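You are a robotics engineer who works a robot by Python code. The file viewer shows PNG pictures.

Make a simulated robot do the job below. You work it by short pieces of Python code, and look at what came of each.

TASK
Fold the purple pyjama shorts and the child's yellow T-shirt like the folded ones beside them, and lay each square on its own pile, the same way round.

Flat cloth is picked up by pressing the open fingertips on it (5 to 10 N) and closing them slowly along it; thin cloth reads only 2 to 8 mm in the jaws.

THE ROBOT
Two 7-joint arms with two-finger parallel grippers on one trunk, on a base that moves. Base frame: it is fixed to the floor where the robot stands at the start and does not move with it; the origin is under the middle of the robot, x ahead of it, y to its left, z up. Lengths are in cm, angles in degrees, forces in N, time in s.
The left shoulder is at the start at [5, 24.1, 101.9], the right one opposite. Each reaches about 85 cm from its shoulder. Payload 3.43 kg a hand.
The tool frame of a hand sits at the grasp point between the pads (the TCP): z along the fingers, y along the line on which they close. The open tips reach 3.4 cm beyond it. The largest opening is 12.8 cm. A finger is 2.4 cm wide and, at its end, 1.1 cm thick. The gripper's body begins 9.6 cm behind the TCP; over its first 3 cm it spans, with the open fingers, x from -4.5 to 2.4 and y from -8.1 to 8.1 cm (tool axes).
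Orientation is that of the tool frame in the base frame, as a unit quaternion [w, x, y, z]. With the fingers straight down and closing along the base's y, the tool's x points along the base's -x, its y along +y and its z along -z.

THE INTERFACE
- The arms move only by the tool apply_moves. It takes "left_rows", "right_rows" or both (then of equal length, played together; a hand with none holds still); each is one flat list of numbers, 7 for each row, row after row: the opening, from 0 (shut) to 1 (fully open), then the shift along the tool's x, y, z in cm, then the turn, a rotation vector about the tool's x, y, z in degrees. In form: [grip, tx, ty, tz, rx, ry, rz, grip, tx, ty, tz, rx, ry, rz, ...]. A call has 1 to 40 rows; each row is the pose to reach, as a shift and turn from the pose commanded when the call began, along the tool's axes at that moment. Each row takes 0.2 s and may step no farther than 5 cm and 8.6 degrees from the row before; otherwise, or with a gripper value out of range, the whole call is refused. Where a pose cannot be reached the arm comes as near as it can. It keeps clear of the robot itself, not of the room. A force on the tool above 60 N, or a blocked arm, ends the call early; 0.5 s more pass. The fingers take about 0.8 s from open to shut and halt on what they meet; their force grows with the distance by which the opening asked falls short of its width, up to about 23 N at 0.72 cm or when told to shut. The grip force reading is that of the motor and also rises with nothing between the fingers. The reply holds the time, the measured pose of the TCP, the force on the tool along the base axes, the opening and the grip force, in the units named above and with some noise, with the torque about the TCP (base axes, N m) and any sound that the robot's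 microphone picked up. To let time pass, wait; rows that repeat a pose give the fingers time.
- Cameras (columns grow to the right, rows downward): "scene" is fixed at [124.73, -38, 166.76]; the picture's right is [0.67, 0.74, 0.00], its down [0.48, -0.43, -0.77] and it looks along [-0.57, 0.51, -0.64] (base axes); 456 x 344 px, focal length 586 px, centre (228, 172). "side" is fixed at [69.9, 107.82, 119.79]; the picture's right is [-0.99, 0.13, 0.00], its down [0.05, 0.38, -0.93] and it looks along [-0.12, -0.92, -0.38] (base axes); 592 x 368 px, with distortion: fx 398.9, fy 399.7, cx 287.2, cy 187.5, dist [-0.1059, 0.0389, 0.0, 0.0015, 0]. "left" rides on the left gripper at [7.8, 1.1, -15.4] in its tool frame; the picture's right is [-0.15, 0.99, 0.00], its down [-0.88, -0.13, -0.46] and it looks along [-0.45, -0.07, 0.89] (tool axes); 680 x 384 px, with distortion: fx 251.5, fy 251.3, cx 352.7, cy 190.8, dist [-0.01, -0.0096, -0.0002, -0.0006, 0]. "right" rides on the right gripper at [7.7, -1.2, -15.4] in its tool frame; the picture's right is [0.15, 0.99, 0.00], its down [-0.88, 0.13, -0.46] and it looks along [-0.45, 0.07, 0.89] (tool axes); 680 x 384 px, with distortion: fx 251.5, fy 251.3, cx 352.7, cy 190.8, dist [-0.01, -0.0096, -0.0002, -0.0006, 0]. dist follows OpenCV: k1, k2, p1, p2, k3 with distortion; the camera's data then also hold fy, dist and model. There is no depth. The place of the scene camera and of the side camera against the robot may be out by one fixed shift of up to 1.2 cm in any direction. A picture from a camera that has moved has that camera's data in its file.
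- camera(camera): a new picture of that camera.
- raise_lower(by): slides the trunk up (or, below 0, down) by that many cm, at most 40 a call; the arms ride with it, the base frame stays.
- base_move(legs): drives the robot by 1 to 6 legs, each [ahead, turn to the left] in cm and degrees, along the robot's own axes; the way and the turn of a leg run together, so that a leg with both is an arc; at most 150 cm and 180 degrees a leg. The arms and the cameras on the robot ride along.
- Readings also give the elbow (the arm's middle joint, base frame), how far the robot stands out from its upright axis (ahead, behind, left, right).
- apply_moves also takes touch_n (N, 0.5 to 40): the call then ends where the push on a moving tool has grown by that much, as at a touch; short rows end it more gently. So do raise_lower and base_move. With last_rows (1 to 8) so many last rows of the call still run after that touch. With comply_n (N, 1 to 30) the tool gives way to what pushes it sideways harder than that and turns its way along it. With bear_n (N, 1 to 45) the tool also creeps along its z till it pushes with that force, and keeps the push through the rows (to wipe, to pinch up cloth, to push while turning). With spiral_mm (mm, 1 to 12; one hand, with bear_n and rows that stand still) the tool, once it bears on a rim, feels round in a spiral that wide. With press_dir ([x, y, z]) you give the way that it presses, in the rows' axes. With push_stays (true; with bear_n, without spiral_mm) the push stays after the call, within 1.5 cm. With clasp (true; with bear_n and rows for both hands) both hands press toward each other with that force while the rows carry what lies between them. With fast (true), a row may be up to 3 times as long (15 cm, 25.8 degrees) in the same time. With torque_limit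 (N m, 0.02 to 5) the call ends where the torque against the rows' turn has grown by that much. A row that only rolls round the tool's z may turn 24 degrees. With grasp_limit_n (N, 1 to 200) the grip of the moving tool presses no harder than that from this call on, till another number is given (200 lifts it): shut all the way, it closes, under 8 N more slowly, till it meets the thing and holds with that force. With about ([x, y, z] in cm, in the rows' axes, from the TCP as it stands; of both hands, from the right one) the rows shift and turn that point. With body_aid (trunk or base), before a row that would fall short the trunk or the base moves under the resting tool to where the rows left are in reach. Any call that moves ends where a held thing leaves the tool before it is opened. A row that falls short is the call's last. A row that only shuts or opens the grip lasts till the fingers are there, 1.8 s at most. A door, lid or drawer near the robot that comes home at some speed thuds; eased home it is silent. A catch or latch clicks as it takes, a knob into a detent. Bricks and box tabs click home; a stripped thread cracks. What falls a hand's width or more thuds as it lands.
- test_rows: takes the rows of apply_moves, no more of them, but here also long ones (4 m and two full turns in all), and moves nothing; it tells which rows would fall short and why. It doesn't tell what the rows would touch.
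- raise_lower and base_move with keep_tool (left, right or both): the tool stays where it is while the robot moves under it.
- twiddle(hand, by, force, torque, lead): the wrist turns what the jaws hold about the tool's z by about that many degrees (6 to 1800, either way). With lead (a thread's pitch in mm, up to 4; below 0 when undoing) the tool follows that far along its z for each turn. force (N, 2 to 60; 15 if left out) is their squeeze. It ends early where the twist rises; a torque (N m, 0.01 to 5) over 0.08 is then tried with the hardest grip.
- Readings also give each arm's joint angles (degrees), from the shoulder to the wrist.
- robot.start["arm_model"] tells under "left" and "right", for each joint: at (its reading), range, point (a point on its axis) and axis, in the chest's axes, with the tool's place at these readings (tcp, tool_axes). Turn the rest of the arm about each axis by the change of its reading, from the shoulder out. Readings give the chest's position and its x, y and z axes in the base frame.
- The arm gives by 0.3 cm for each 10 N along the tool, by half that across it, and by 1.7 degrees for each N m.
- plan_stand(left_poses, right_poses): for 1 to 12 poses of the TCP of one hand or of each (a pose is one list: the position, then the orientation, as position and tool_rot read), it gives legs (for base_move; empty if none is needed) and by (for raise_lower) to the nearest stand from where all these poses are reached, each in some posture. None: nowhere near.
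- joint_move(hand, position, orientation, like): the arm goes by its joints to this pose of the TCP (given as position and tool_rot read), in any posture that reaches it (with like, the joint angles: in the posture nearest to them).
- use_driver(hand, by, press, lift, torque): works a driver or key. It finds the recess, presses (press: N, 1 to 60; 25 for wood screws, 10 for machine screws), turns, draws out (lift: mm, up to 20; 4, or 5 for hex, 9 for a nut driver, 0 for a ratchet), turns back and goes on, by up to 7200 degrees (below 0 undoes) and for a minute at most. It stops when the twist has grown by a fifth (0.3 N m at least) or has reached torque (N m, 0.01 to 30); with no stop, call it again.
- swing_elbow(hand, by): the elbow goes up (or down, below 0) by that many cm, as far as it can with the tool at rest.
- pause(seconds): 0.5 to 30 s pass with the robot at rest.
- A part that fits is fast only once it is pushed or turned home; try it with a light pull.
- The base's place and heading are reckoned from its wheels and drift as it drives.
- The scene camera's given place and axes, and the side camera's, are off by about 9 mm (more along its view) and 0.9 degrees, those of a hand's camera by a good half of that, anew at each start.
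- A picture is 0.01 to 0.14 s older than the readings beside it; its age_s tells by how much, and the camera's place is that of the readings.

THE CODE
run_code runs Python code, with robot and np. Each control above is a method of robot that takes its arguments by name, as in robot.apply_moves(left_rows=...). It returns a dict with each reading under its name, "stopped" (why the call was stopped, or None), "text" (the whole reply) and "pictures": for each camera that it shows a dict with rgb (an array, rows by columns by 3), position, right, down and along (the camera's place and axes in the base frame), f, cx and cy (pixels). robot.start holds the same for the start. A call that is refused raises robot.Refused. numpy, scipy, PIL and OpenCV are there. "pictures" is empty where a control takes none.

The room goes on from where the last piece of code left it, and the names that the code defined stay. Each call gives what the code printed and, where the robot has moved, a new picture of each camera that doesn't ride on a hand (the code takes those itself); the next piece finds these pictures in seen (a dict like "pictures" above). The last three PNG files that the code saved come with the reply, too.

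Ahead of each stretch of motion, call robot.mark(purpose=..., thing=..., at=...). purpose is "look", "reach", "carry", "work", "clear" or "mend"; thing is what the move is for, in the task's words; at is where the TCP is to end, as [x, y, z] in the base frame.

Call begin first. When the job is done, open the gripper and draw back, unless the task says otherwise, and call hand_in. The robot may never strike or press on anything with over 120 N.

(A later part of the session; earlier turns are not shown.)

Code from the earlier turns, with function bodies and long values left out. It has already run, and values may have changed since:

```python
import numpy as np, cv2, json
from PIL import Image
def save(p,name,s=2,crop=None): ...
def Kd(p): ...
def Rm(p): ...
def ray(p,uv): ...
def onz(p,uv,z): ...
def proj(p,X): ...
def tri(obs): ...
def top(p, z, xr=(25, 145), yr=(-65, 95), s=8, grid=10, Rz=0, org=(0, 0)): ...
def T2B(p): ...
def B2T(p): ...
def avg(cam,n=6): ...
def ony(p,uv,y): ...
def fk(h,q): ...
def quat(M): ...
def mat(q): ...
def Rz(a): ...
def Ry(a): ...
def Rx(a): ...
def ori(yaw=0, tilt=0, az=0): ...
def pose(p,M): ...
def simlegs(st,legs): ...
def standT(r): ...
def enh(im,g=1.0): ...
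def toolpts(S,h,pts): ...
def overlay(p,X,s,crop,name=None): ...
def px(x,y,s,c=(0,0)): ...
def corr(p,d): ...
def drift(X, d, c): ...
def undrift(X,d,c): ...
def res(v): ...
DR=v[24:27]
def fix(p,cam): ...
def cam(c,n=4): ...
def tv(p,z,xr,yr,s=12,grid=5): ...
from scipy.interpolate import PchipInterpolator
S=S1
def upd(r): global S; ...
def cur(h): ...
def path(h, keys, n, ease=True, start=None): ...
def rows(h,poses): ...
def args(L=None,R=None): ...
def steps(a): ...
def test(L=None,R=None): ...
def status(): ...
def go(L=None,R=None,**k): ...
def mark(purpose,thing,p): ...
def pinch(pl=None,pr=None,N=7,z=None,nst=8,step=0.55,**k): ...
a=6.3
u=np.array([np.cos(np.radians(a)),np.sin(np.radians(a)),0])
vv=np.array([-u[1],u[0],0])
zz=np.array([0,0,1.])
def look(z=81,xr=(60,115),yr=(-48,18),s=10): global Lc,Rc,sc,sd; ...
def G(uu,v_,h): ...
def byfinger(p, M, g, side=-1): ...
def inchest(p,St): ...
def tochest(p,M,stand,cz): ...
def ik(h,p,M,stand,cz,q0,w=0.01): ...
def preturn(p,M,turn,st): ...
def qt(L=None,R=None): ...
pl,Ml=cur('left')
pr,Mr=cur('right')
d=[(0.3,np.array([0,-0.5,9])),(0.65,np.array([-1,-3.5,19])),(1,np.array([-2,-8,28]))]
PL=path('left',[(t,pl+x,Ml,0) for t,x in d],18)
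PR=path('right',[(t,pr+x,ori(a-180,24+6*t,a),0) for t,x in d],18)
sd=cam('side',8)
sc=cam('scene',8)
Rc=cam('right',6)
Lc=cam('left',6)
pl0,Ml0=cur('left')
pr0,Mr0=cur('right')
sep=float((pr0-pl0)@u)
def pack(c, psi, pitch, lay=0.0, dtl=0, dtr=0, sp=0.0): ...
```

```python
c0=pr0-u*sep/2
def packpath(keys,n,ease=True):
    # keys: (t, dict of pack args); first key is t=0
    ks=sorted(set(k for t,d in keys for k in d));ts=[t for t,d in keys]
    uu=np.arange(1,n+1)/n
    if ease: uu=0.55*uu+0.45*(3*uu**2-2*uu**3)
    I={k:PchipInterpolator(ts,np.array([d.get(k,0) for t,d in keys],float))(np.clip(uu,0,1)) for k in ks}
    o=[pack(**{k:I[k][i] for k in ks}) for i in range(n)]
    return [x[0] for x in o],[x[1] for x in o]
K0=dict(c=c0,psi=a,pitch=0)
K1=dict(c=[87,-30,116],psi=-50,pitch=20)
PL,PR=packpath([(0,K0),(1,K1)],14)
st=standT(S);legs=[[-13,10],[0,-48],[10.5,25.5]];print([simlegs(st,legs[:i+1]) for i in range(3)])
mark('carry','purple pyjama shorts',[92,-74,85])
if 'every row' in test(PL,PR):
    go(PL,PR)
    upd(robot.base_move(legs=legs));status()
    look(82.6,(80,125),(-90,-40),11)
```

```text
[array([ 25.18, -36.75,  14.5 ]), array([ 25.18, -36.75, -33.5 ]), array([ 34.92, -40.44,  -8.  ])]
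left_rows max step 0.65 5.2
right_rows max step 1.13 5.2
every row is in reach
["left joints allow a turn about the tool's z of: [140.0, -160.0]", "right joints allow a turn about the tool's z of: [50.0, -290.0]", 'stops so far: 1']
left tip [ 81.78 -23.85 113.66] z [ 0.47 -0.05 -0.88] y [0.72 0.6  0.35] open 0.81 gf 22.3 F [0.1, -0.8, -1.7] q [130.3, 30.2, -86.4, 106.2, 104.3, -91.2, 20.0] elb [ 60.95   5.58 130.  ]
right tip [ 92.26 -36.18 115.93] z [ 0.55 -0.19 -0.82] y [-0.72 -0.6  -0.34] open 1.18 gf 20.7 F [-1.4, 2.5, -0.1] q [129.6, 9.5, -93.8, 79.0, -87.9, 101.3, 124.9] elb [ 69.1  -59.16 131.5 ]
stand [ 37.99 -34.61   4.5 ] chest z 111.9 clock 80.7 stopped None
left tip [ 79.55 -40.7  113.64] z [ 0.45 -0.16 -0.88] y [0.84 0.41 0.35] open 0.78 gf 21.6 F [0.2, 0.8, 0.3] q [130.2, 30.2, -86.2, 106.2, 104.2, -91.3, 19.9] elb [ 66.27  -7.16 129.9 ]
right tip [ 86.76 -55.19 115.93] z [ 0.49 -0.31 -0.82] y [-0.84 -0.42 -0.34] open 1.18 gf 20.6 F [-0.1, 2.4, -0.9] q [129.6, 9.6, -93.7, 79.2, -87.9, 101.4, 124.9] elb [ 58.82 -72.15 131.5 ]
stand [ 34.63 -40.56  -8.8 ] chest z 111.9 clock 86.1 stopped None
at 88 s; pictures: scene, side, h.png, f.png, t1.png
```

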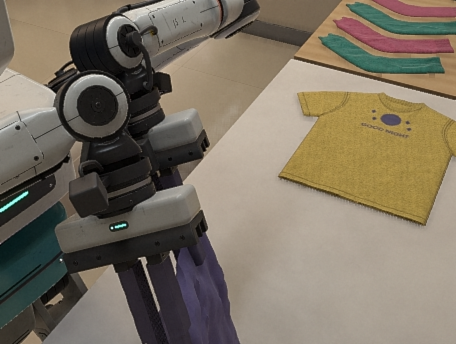

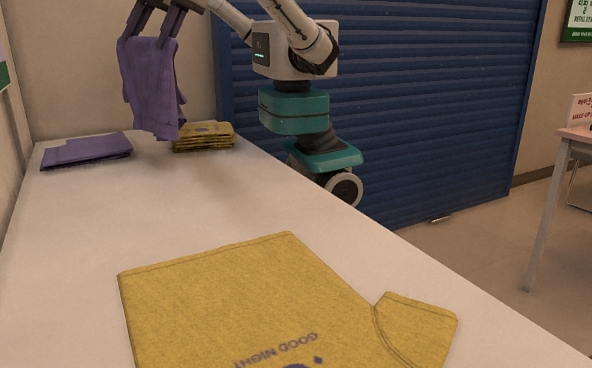

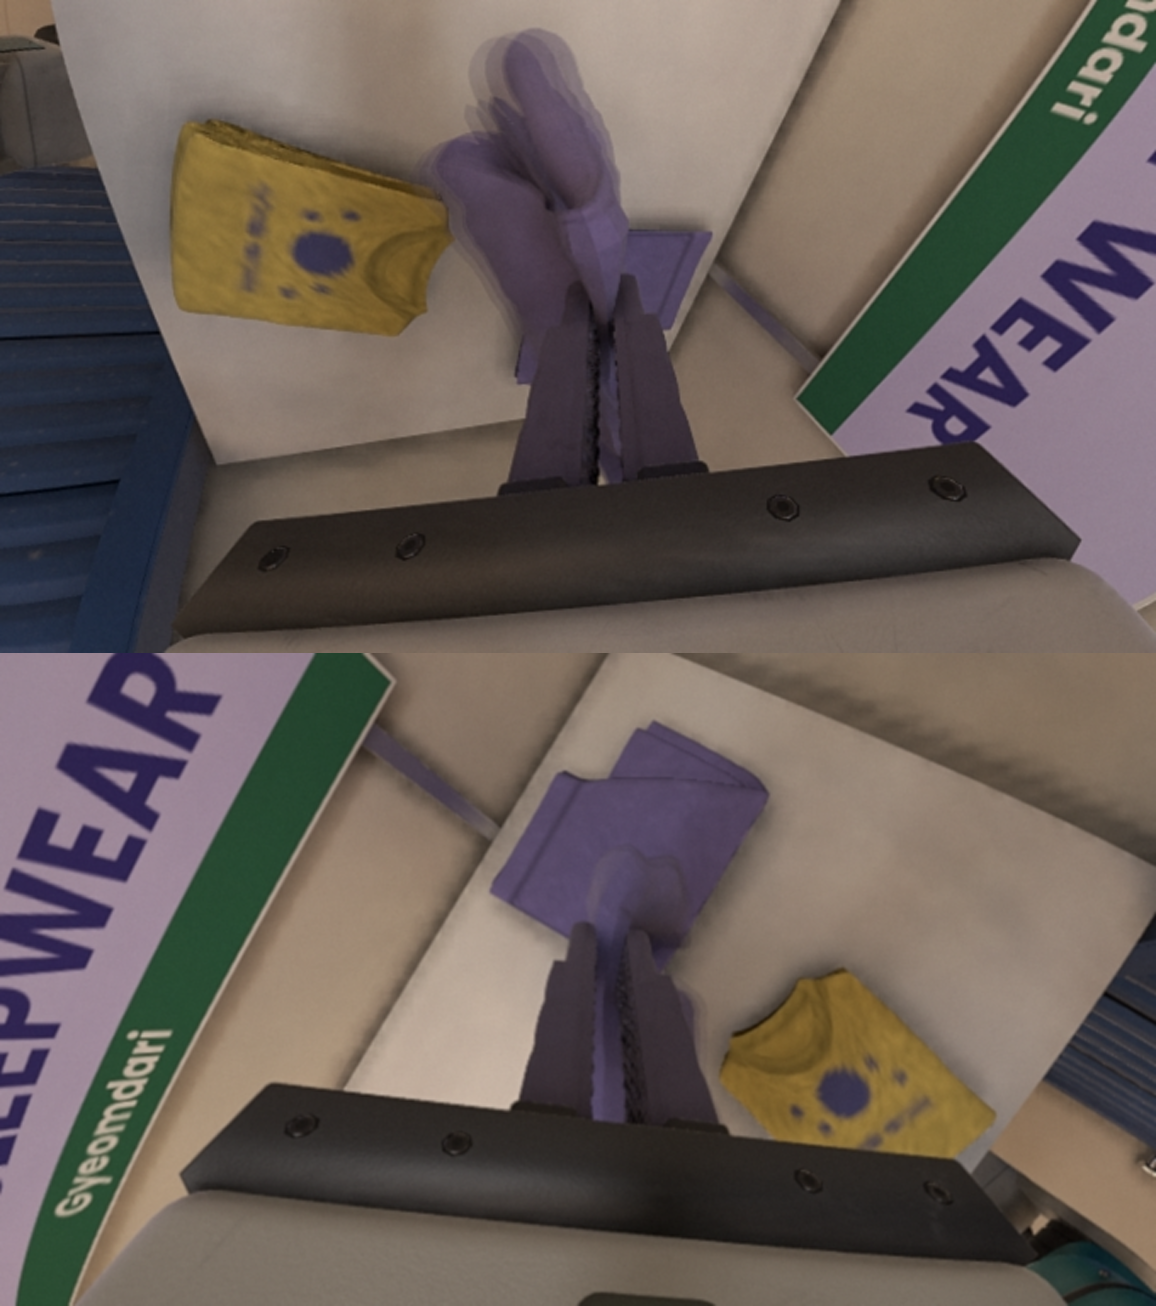

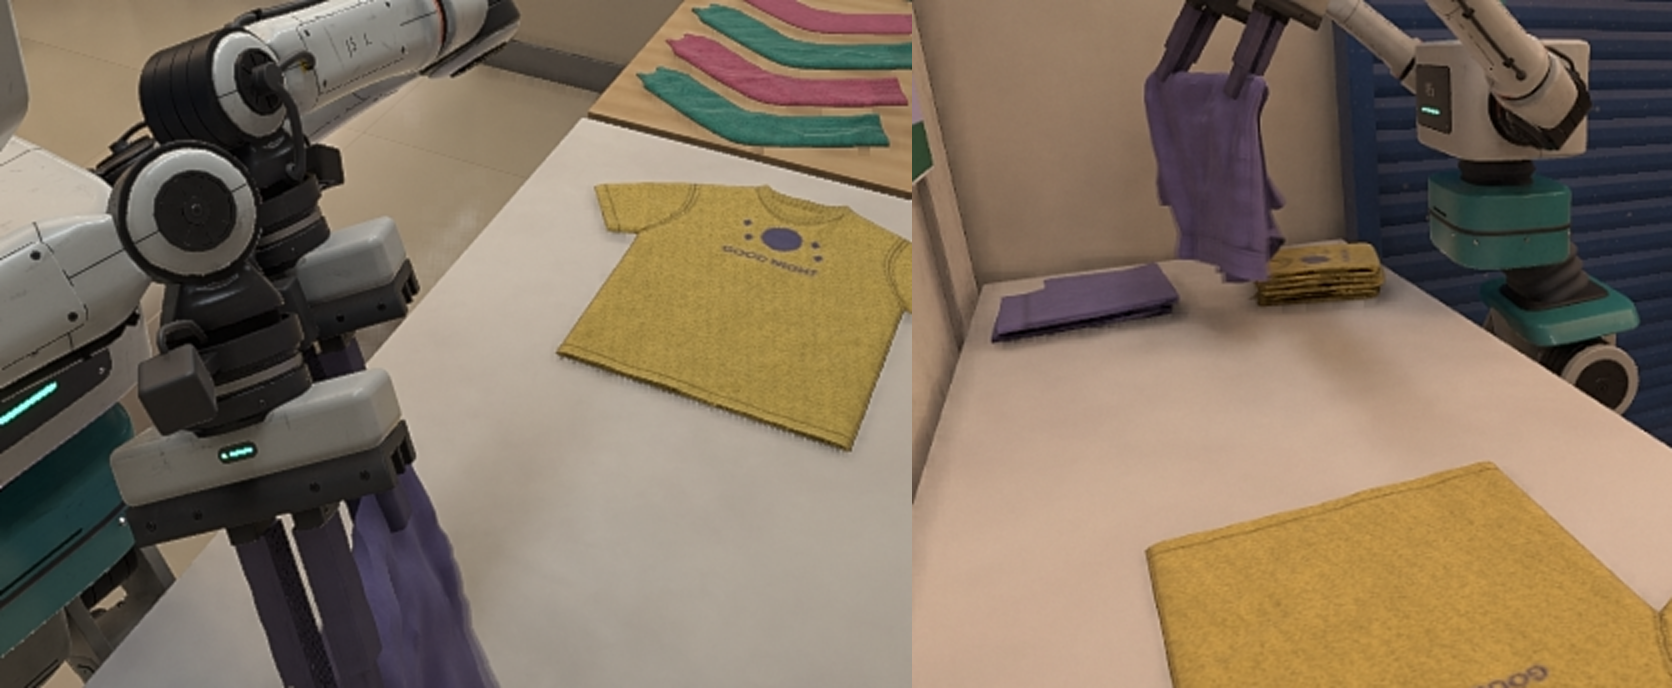

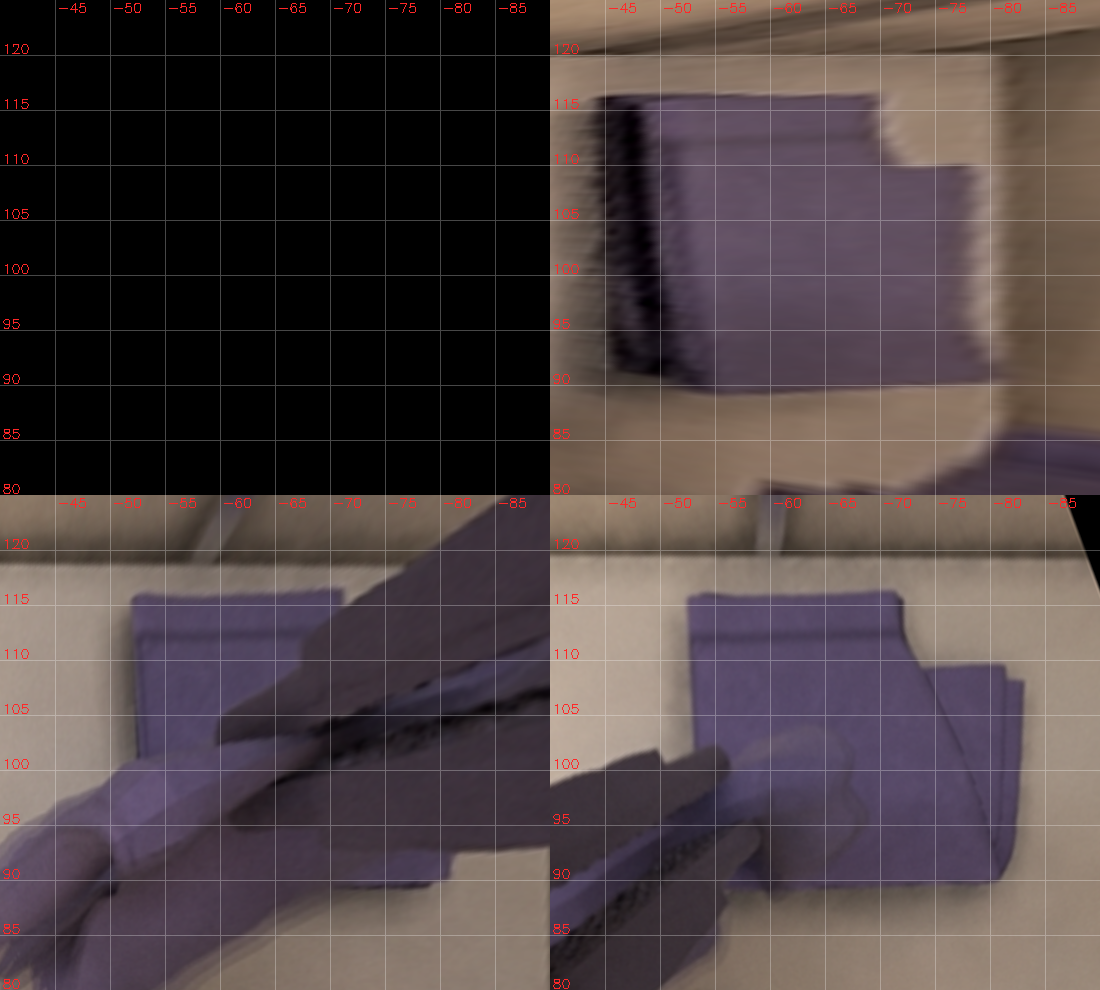

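```python
print('sign',B2T(tri([(Lc,px(795,398,1.7)),(Rc,px(394,681-653,1.7))])[0]))
d_=T2B([-0.55,-0.85]);DR=DR+[d_[0],d_[1],0]
pl,Ml=cur('left');pr,Mr=cur('right');dd=pr-pl;psi=np.degrees(np.arctan2(dd[1],dd[0]))
c1_=pr-np.array([dd[0],dd[1],0])/2;print(c1_,psi)
K1=dict(c=c1_,psi=psi,pitch=20)
for pitch,dtr,dtl in[(65,0,0),(72,0,0),(65,-12,0),(72,-12,5),(60,-15,5)]:
    K2=dict(c=[114.3,-66.6,111],psi=-87.3,pitch=pitch,dtr=dtr,dtl=dtl)
    K3=dict(c=[114.3,-66.6,108],psi=-87.3,pitch=pitch,dtr=dtr,dtl=dtl)
    K4=dict(c=[103,-67.1,96],psi=-87.3,pitch=58,lay=40,dtr=dtr,dtl=dtl)
    K5=dict(c=[91.6,-67.7,85],psi=-87.3,pitch=50,lay=80,dtr=dtr,dtl=dtl)
    PL,PR=packpath([(0,K1),(0.5,K2),(0.6,K3),(0.8,K4),(1,K5)],20,False)
    print(pitch,dtr,dtl,qt(PL,PR)[:500])
```

```text
sign [121.12 -65.11 105.12]
[ 83.16 -47.95 115.93] -63.536157564194106
65 0 0 every row is in reach
72 0 0 every row is in reach
65 -12 0 every row is in reach
72 -12 5 every row is in reach
60 -15 5 every row is in reach
at 90 s; pictures: scene, side
```

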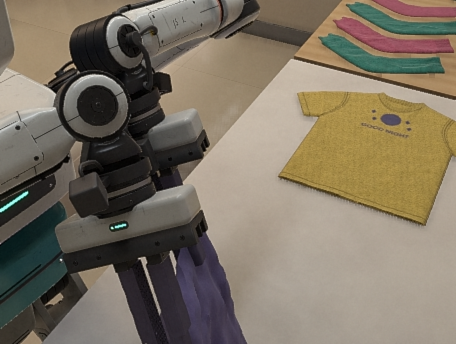

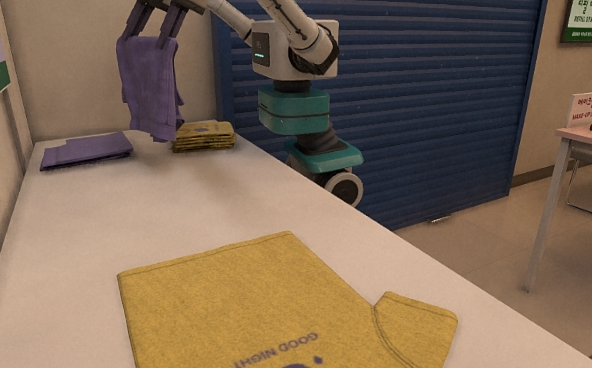

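```python
K2=dict(c=[113.3,-67.3,111.5],psi=-87.3,pitch=62,dtr=0,dtl=0)
PL,PR=packpath([(0,K1),(1,K2)],26)
if 'every row' in test(PL,PR):
    go(PL,PR)
    look(82.6,(80,125),(-90,-40),11)
    save(enh(sd['rgb'][30:190,10:170]),'f.png',6)
```

```text
left_rows max step 1.75 2.3
right_rows max step 1.55 2.3
every row is in reach
["left joints allow a turn about the tool's z of: [130.0, -170.0]", "right joints allow a turn about the tool's z of: [30.0, -320.0]", 'stops so far: 1']
left tip [112.89 -59.18 109.21] z [ 0.84 -0.3  -0.44] y [0.47 0.02 0.88] open 0.78 gf 22.1 F [0.2, -2.1, 1.8] q [105.3, -6.0, -103.1, 42.3, 62.2, -44.6, -23.0] elb [ 71.71 -27.27 119.5 ]
right tip [113.64 -75.4  111.5 ] z [ 0.79 -0.47 -0.4 ] y [-0.47 -0.02 -0.88] open 1.02 gf 19.8 F [-3.4, 3.6, 0.9] q [107.6, 10.3, -108.1, 45.9, -128.1, 59.2, 147.2] elb [ 64.42 -73.41 120.6 ]
stand [ 34.63 -40.56  -8.8 ] chest z 111.89 clock 96.8 stopped None
at 98 s; pictures: scene, side, h.png, t1.png, f.png
```

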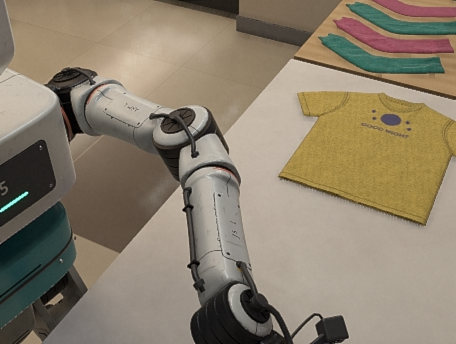

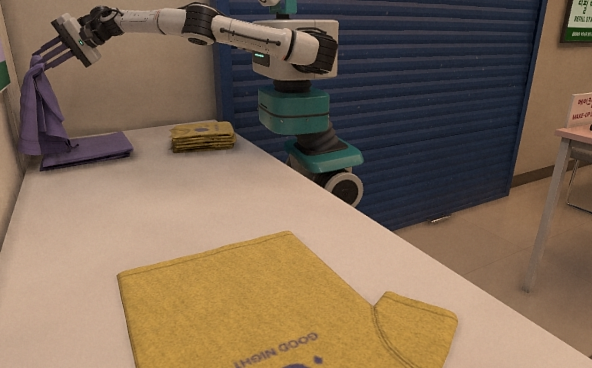

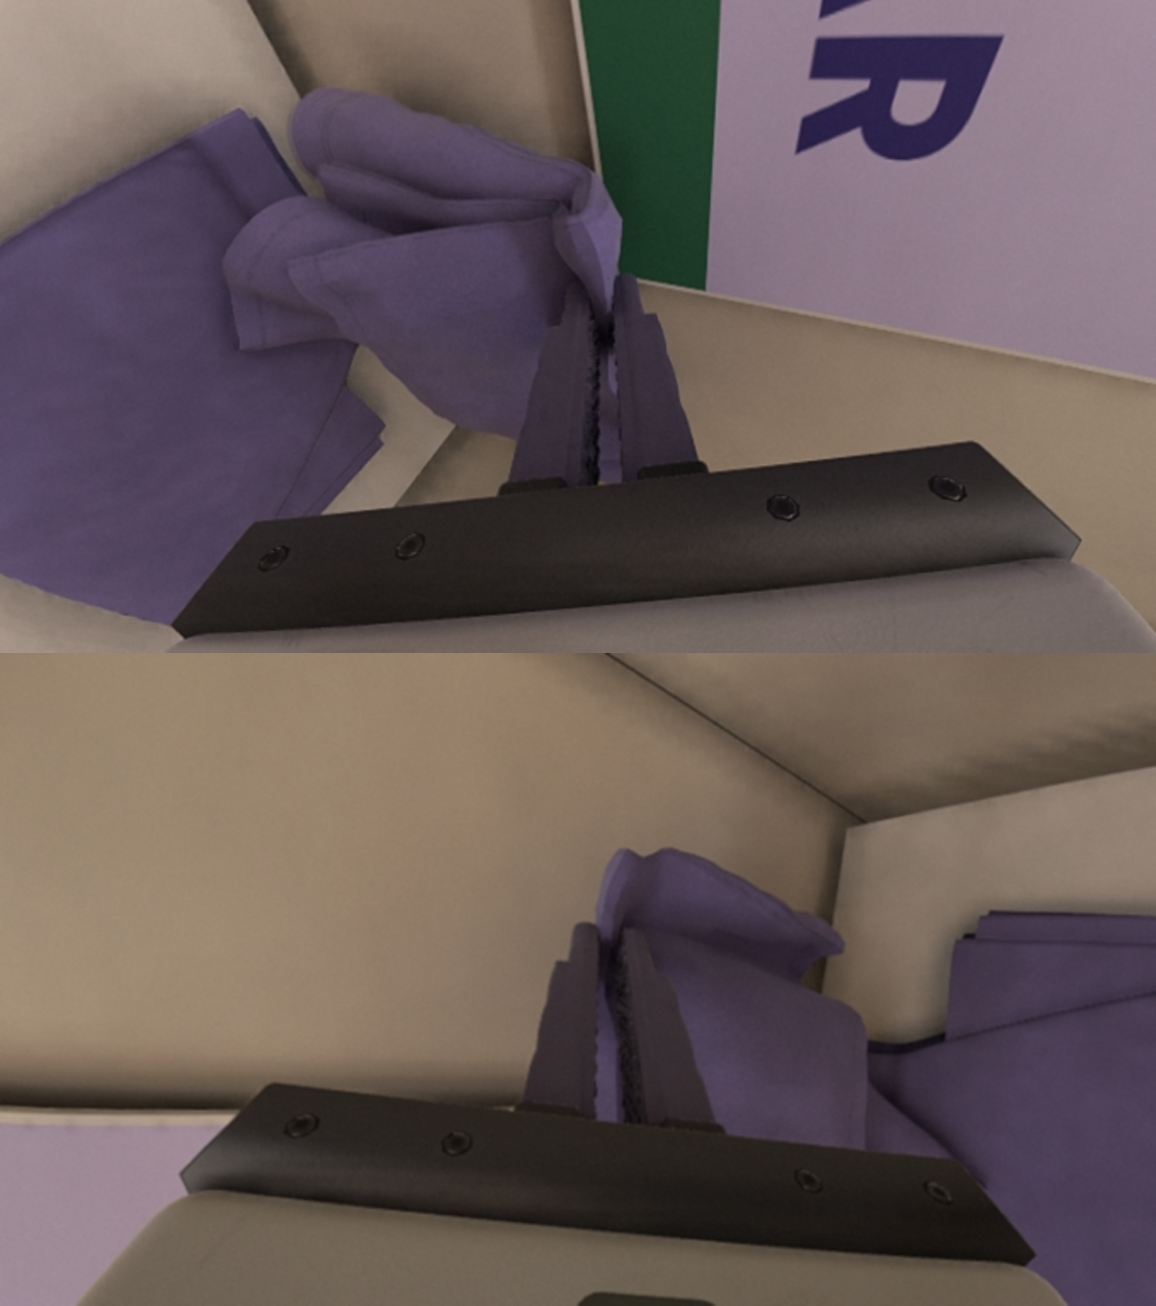

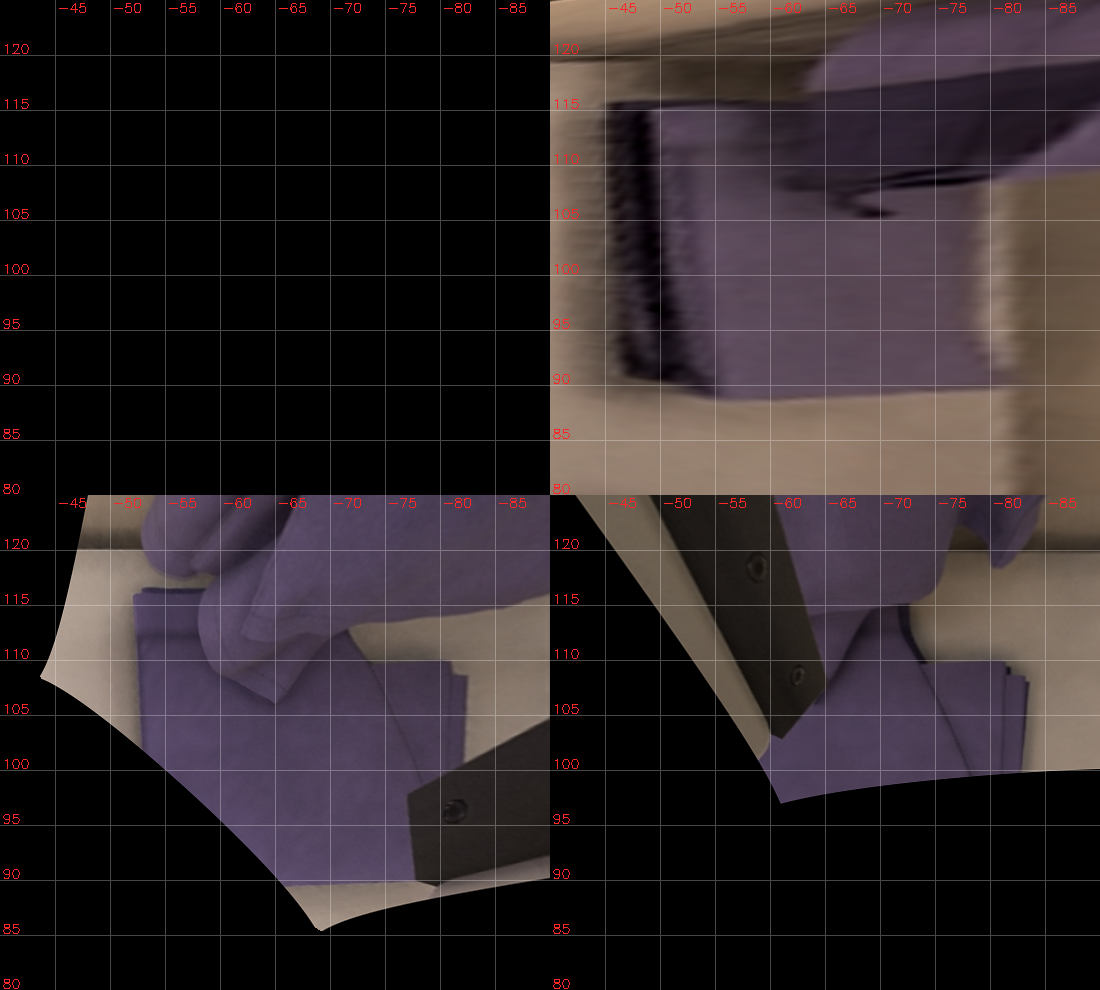

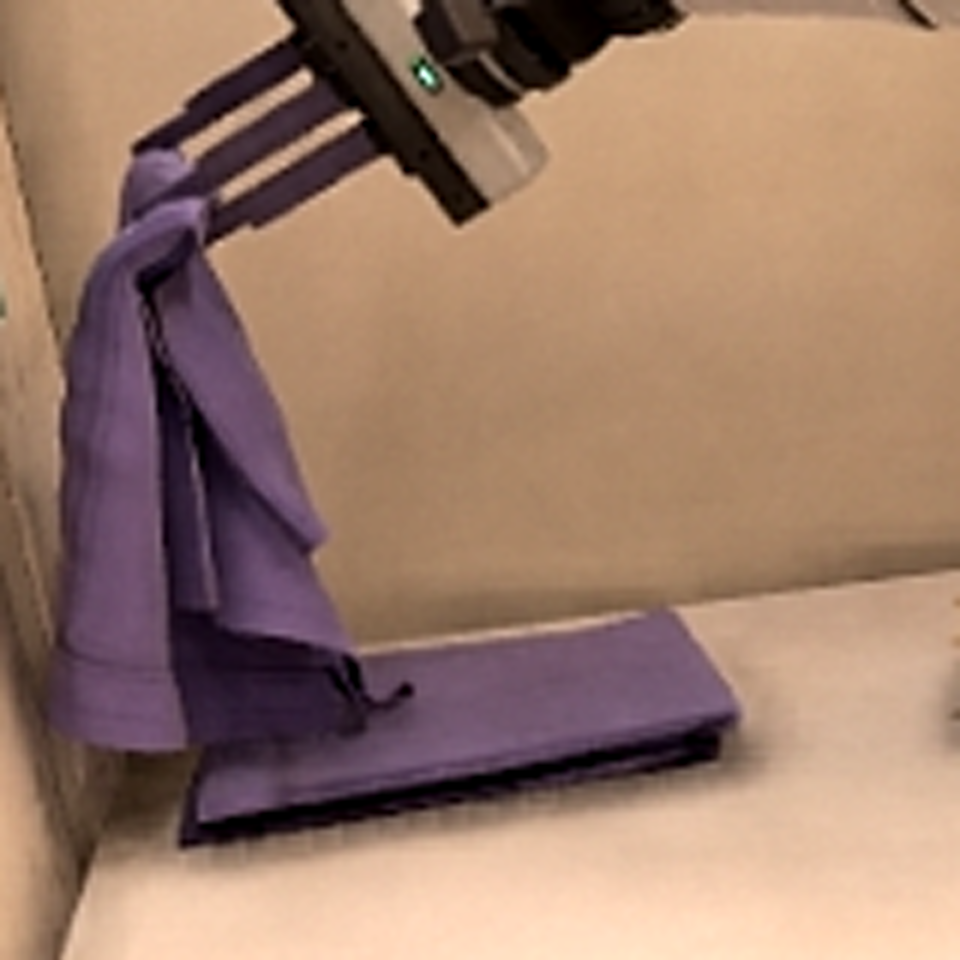

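```python
Lc=cam('left',3);sd=cam('side',8);Rc=cam('right',3)
save(enh(Lc['rgb'][30:290,90:400]),'l.png',4.5)
save(enh(Rc['rgb'][90:330,320:640]),'r.png',4)
save(enh(sd['rgb'][45:180,10:100]),'s.png',9)
for s_ in[(410,690),(365,730),(352,660)]:
    X,e=tri([(Lc,px(240,348,1.7)),(sd,px(*s_,6,(10,30)))]);print(B2T(X),e)
X,e=tri([(Lc,px(290,263,1.7)),(sd,px(325,540,6,(10,30)))]);print('hem',B2T(X),e)
X,e=tri([(Lc,px(300,110,1.7)),(sd,px(120,748,6,(10,30)))]);print('waist centre',B2T(X),e)
```

```text
[105.51 -64.1   83.99] [0.35, 0.35]
[107.12 -65.53  81.55] [0.8, 0.8]
[106.61 -63.09  86.04] [1.1, 1.1]
hem [107.85 -56.62  94.12] [0.41, 0.41]
waist centre [118.04 -52.89  85.68] [0.21, 0.21]
at 98 s; pictures: l.png, r.png, s.png
```

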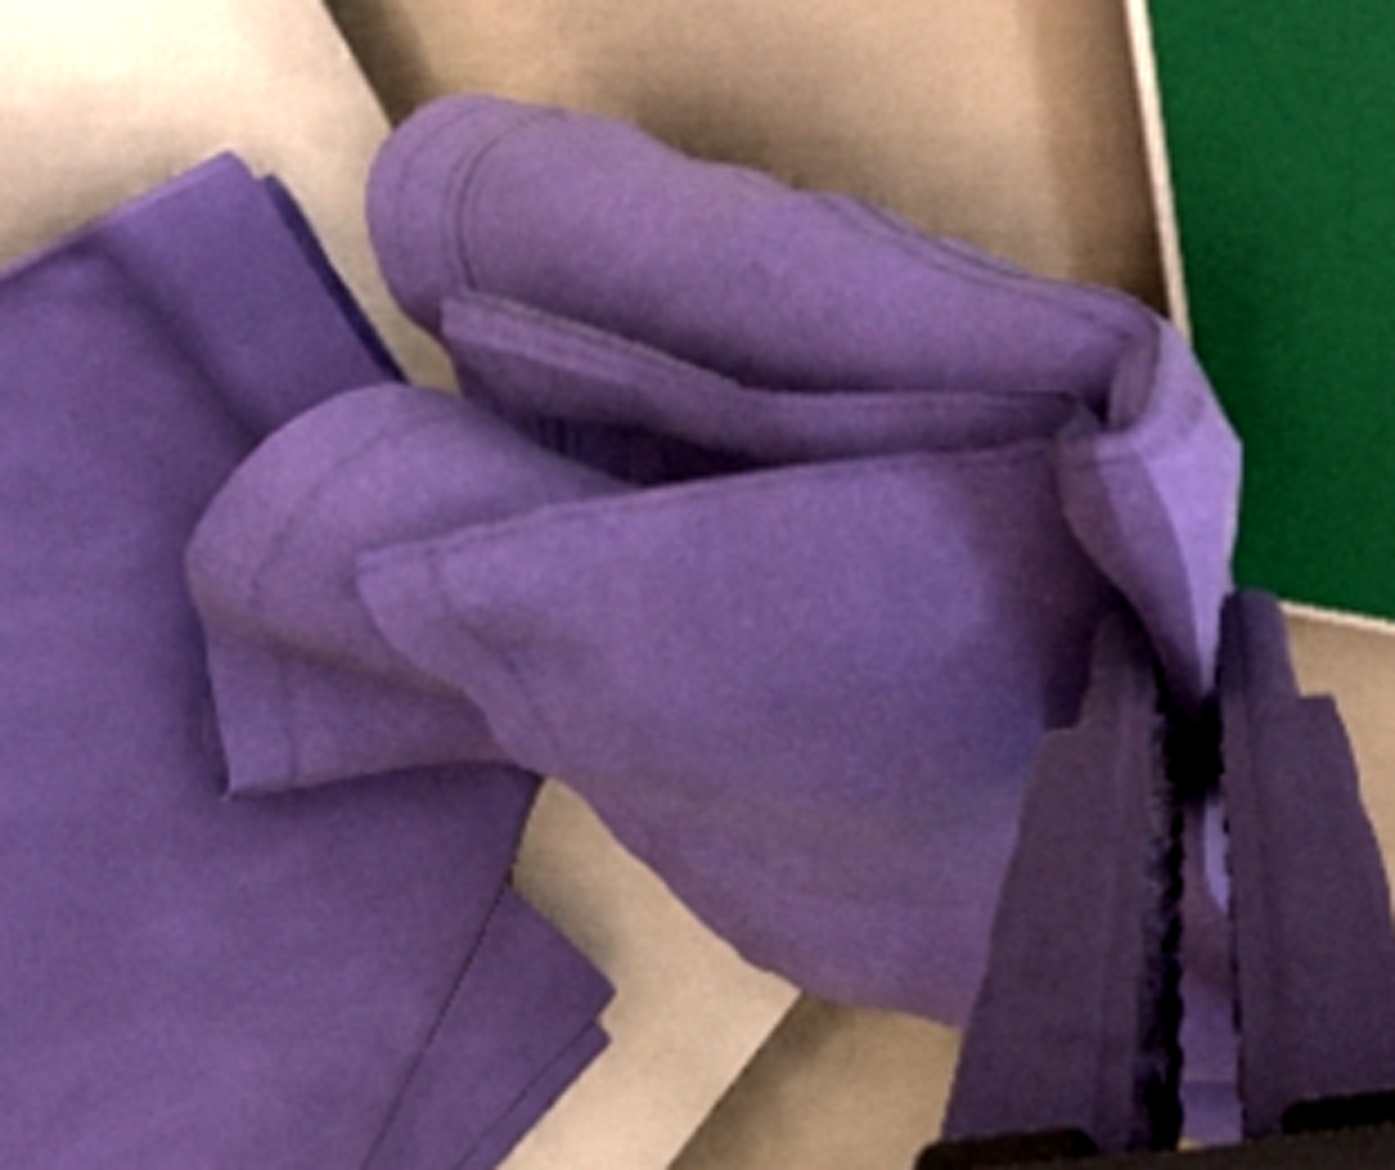

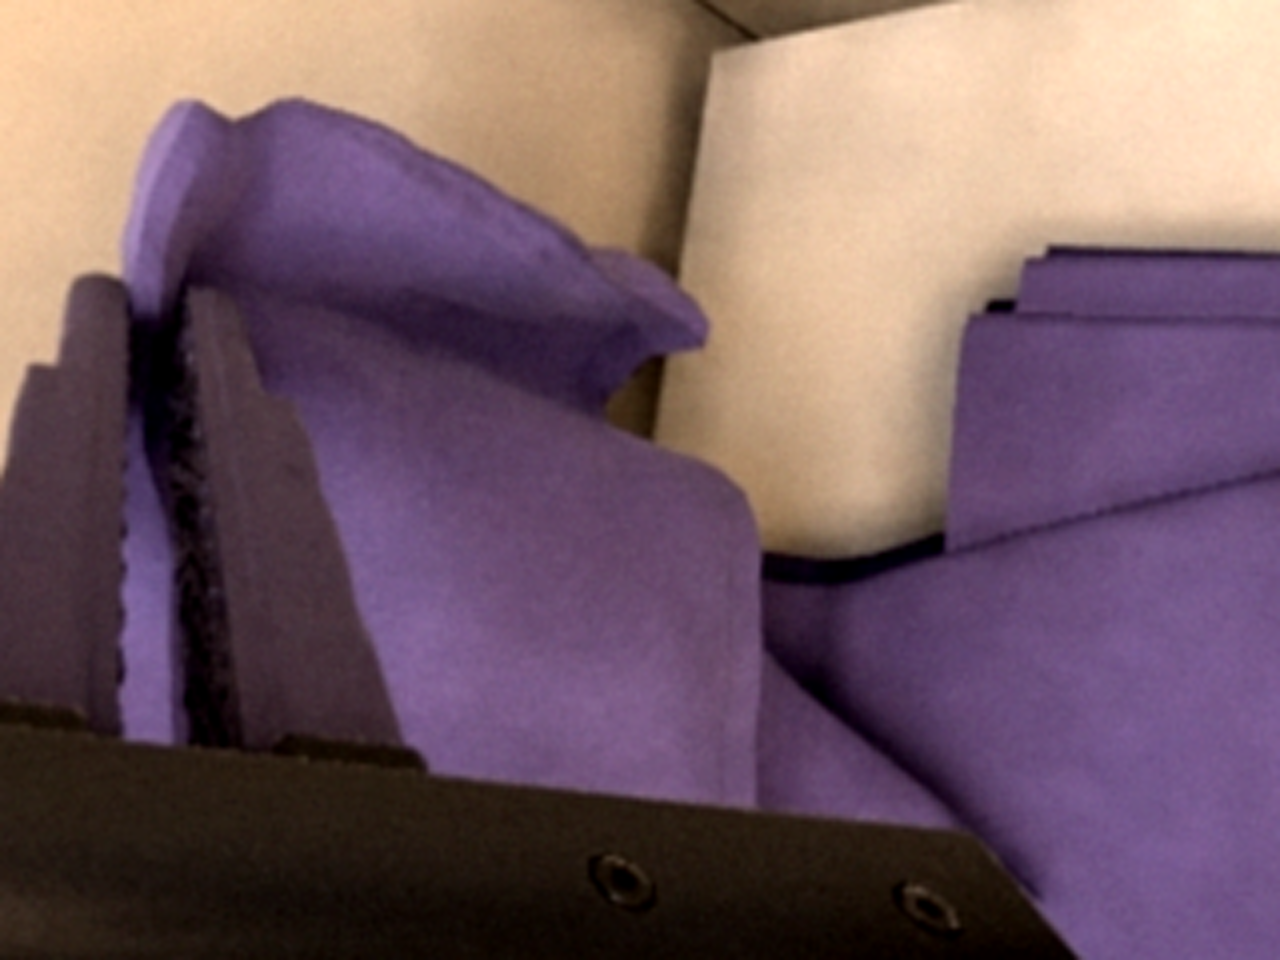

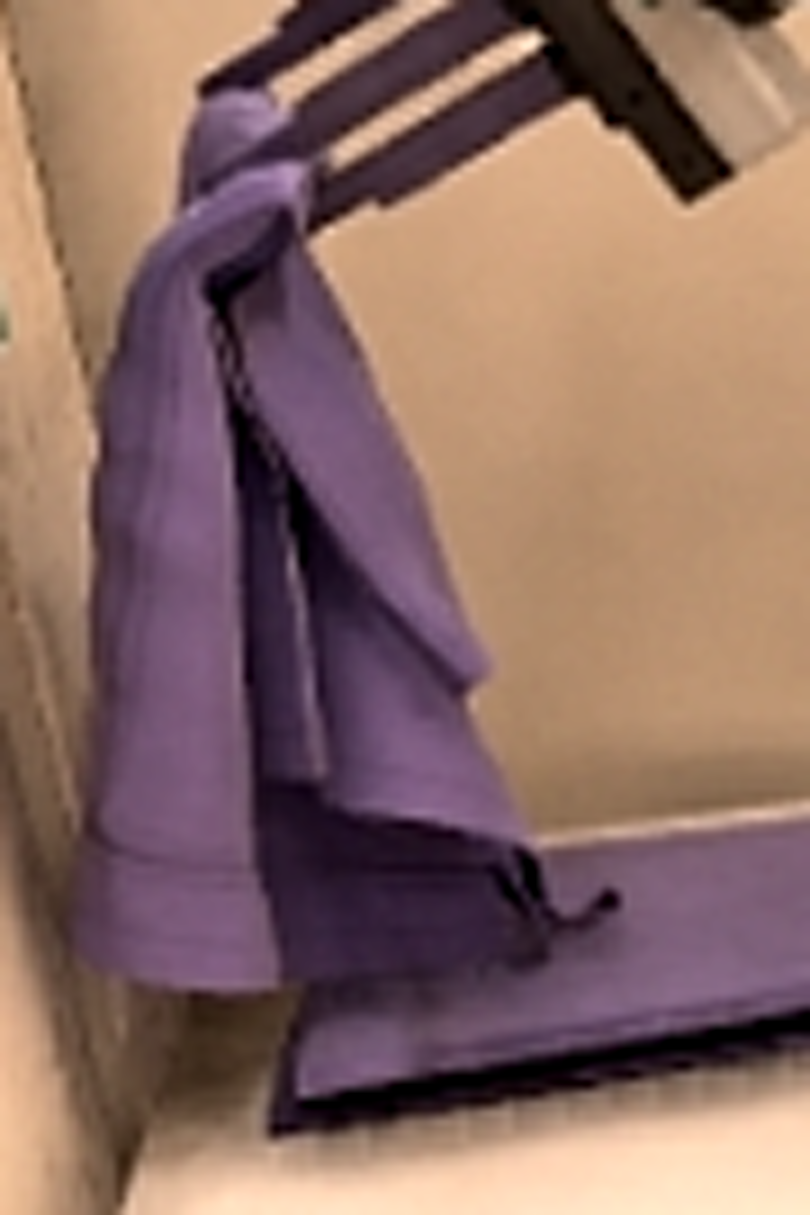

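```python
mark('mend','purple pyjama shorts',[80,-33,83])
Ka=dict(c=[110,-65,115],psi=-87.3,pitch=57,dtr=0)
Kb=dict(c=[94,-44,117],psi=-92,pitch=33,dtr=-3)
Kc=dict(c=[70.5,-31.6,116],psi=-98.8,pitch=10,dtr=-6)
K2b=dict(K2);K2b.pop('dtl')
PL,PR=packpath([(0,K2b),(0.15,Ka),(0.55,Kb),(1,Kc)],32)
if 'every row' in test(PL,PR):
    go(PL,PR)
    upd(robot.base_move(legs=[[-16,8.8]]));status()
    look(81,(45,100),(-55,10),8)
```

```text
left_rows max step 2.84 2.6
right_rows max step 2.91 2.5
right hand would fall short: row 19, 20, 21, 22, 23, 24, 25, 26, 27, 28, 29, 30, 31, 32 (row 19: the arm would meet the robot's body; short by 1.0 cm and 1.0 degrees; no clear posture reaches the last pose from here; it does with the tool turned by [15.0, 3.0, 3.0] degrees about the base axes; with body_aid the robot looks for a place from which the rows are in reach)
at 98 s; pictures: scene, side
```

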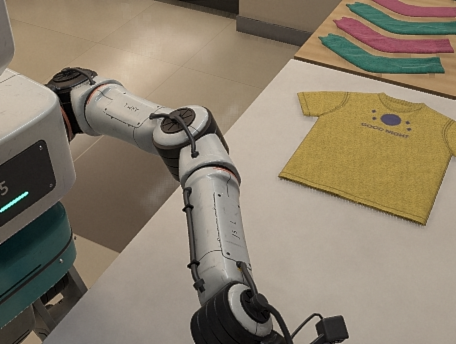

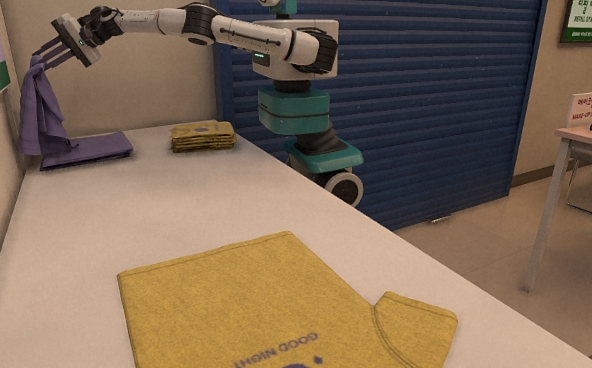

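```python
for dtr,dtl,cz,cy,cx,pt in[(-16,-10,115,-31.6,70.5,10),(-16,-10,114,-36,72,10),(-10,-4,114,-38,72,15),(-20,-14,114,-33,72,15)]:
    Ka=dict(c=[110,-65,114.5],psi=-87.3,pitch=57,dtr=0,dtl=0)
    Kb=dict(c=[94,-46,cz+0.5],psi=-92,pitch=36,dtr=dtr*.6,dtl=dtl*.6)
    Kc=dict(c=[cx,cy,cz],psi=-98.8,pitch=pt,dtr=dtr,dtl=dtl)
    PL,PR=packpath([(0,K2),(0.15,Ka),(0.55,Kb),(1,Kc)],32)
    print(dtr,dtl,cz,cy,qt(PL,PR)[:300])
```

```text
-16 -10 115 -31.6 every row is in reach
-16 -10 114 -36 every row is in reach
-10 -4 114 -38 every row is in reach
-20 -14 114 -33 every row is in reach
at 98 s; pictures: scene, side
```

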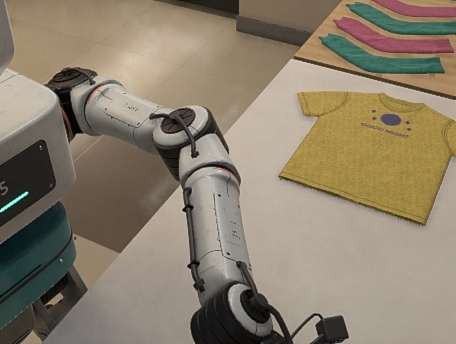

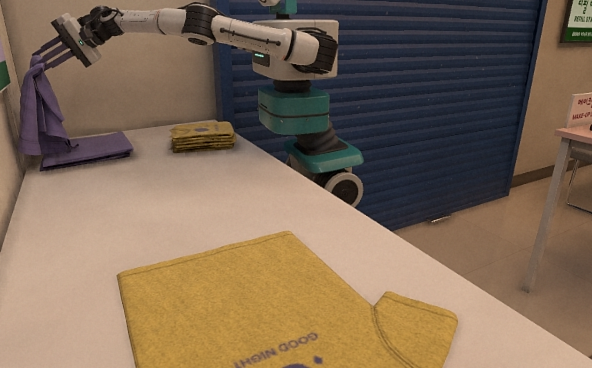

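```python
dtr,dtl,cz,cy,cx,pt=(-16,-10,115,-31.6,70.5,10)
Ka=dict(c=[110,-65,114.5],psi=-87.3,pitch=57,dtr=0,dtl=0)
Kb=dict(c=[94,-44,cz+0.5],psi=-92,pitch=36,dtr=dtr*.6,dtl=dtl*.6)
Kc=dict(c=[cx,cy,cz],psi=-98.8,pitch=pt,dtr=dtr,dtl=dtl)
PL,PR=packpath([(0,K2),(0.15,Ka),(0.55,Kb),(1,Kc)],32)
if 'every row' in test(PL,PR):
    go(PL,PR)
    upd(robot.base_move(legs=[[-16,8.8]]));status()
    look(81,(45,100),(-55,10),8)
```

```text
left_rows max step 2.81 2.2
right_rows max step 2.89 2.3
every row is in reach
["left joints allow a turn about the tool's z of: [150.0, -210.0]", "right joints allow a turn about the tool's z of: [10.0, -340.0]", 'stops so far: 1']
left tip [ 71.74 -23.67 112.69] z [ 0.15 -0.2  -0.97] y [ 0.97 -0.15  0.18] open 0.74 gf 20.9 F [-0.7, -1.8, -2.0] q [134.7, 60.6, -86.2, 114.5, 126.0, -103.8, -27.5] elb [ 59.07   6.26 123.9 ]
right tip [ 69.18 -39.77 115.16] z [ 0.13 -0.26 -0.96] y [-0.97  0.15 -0.17] open 1.05 gf 20.9 F [0.9, 1.2, -3.1] q [149.0, -11.7, -102.2, 67.9, -41.2, 103.9, 163.7] elb [ 52.58 -59.61 137.4 ]
stand [ 34.63 -40.56  -8.8 ] chest z 111.88 clock 104.8 stopped None
left tip [ 52.63 -16.55 112.72] z [ 0.17 -0.18 -0.97] y [0.98 0.   0.18] open 0.74 gf 21.0 F [-1.7, -0.9, -1.1] q [134.6, 60.8, -86.2, 114.2, 126.2, -103.9, -27.9] elb [ 35.38  11.02 123.8 ]
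right tip [ 52.65 -32.91 115.15] z [ 0.17 -0.24 -0.96] y [-0.98 -0.   -0.17] open 1.05 gf 20.9 F [-1.6, 1.9, -2.6] q [148.9, -11.7, -102.2, 67.7, -41.3, 103.9, 163.6] elb [ 39.43 -55.12 137.3 ]
stand [ 18.62 -39.06   0.1 ] chest z 111.88 clock 106.6 stopped None
at 109 s; pictures: scene, side, h.png, f.png, t1.png
```

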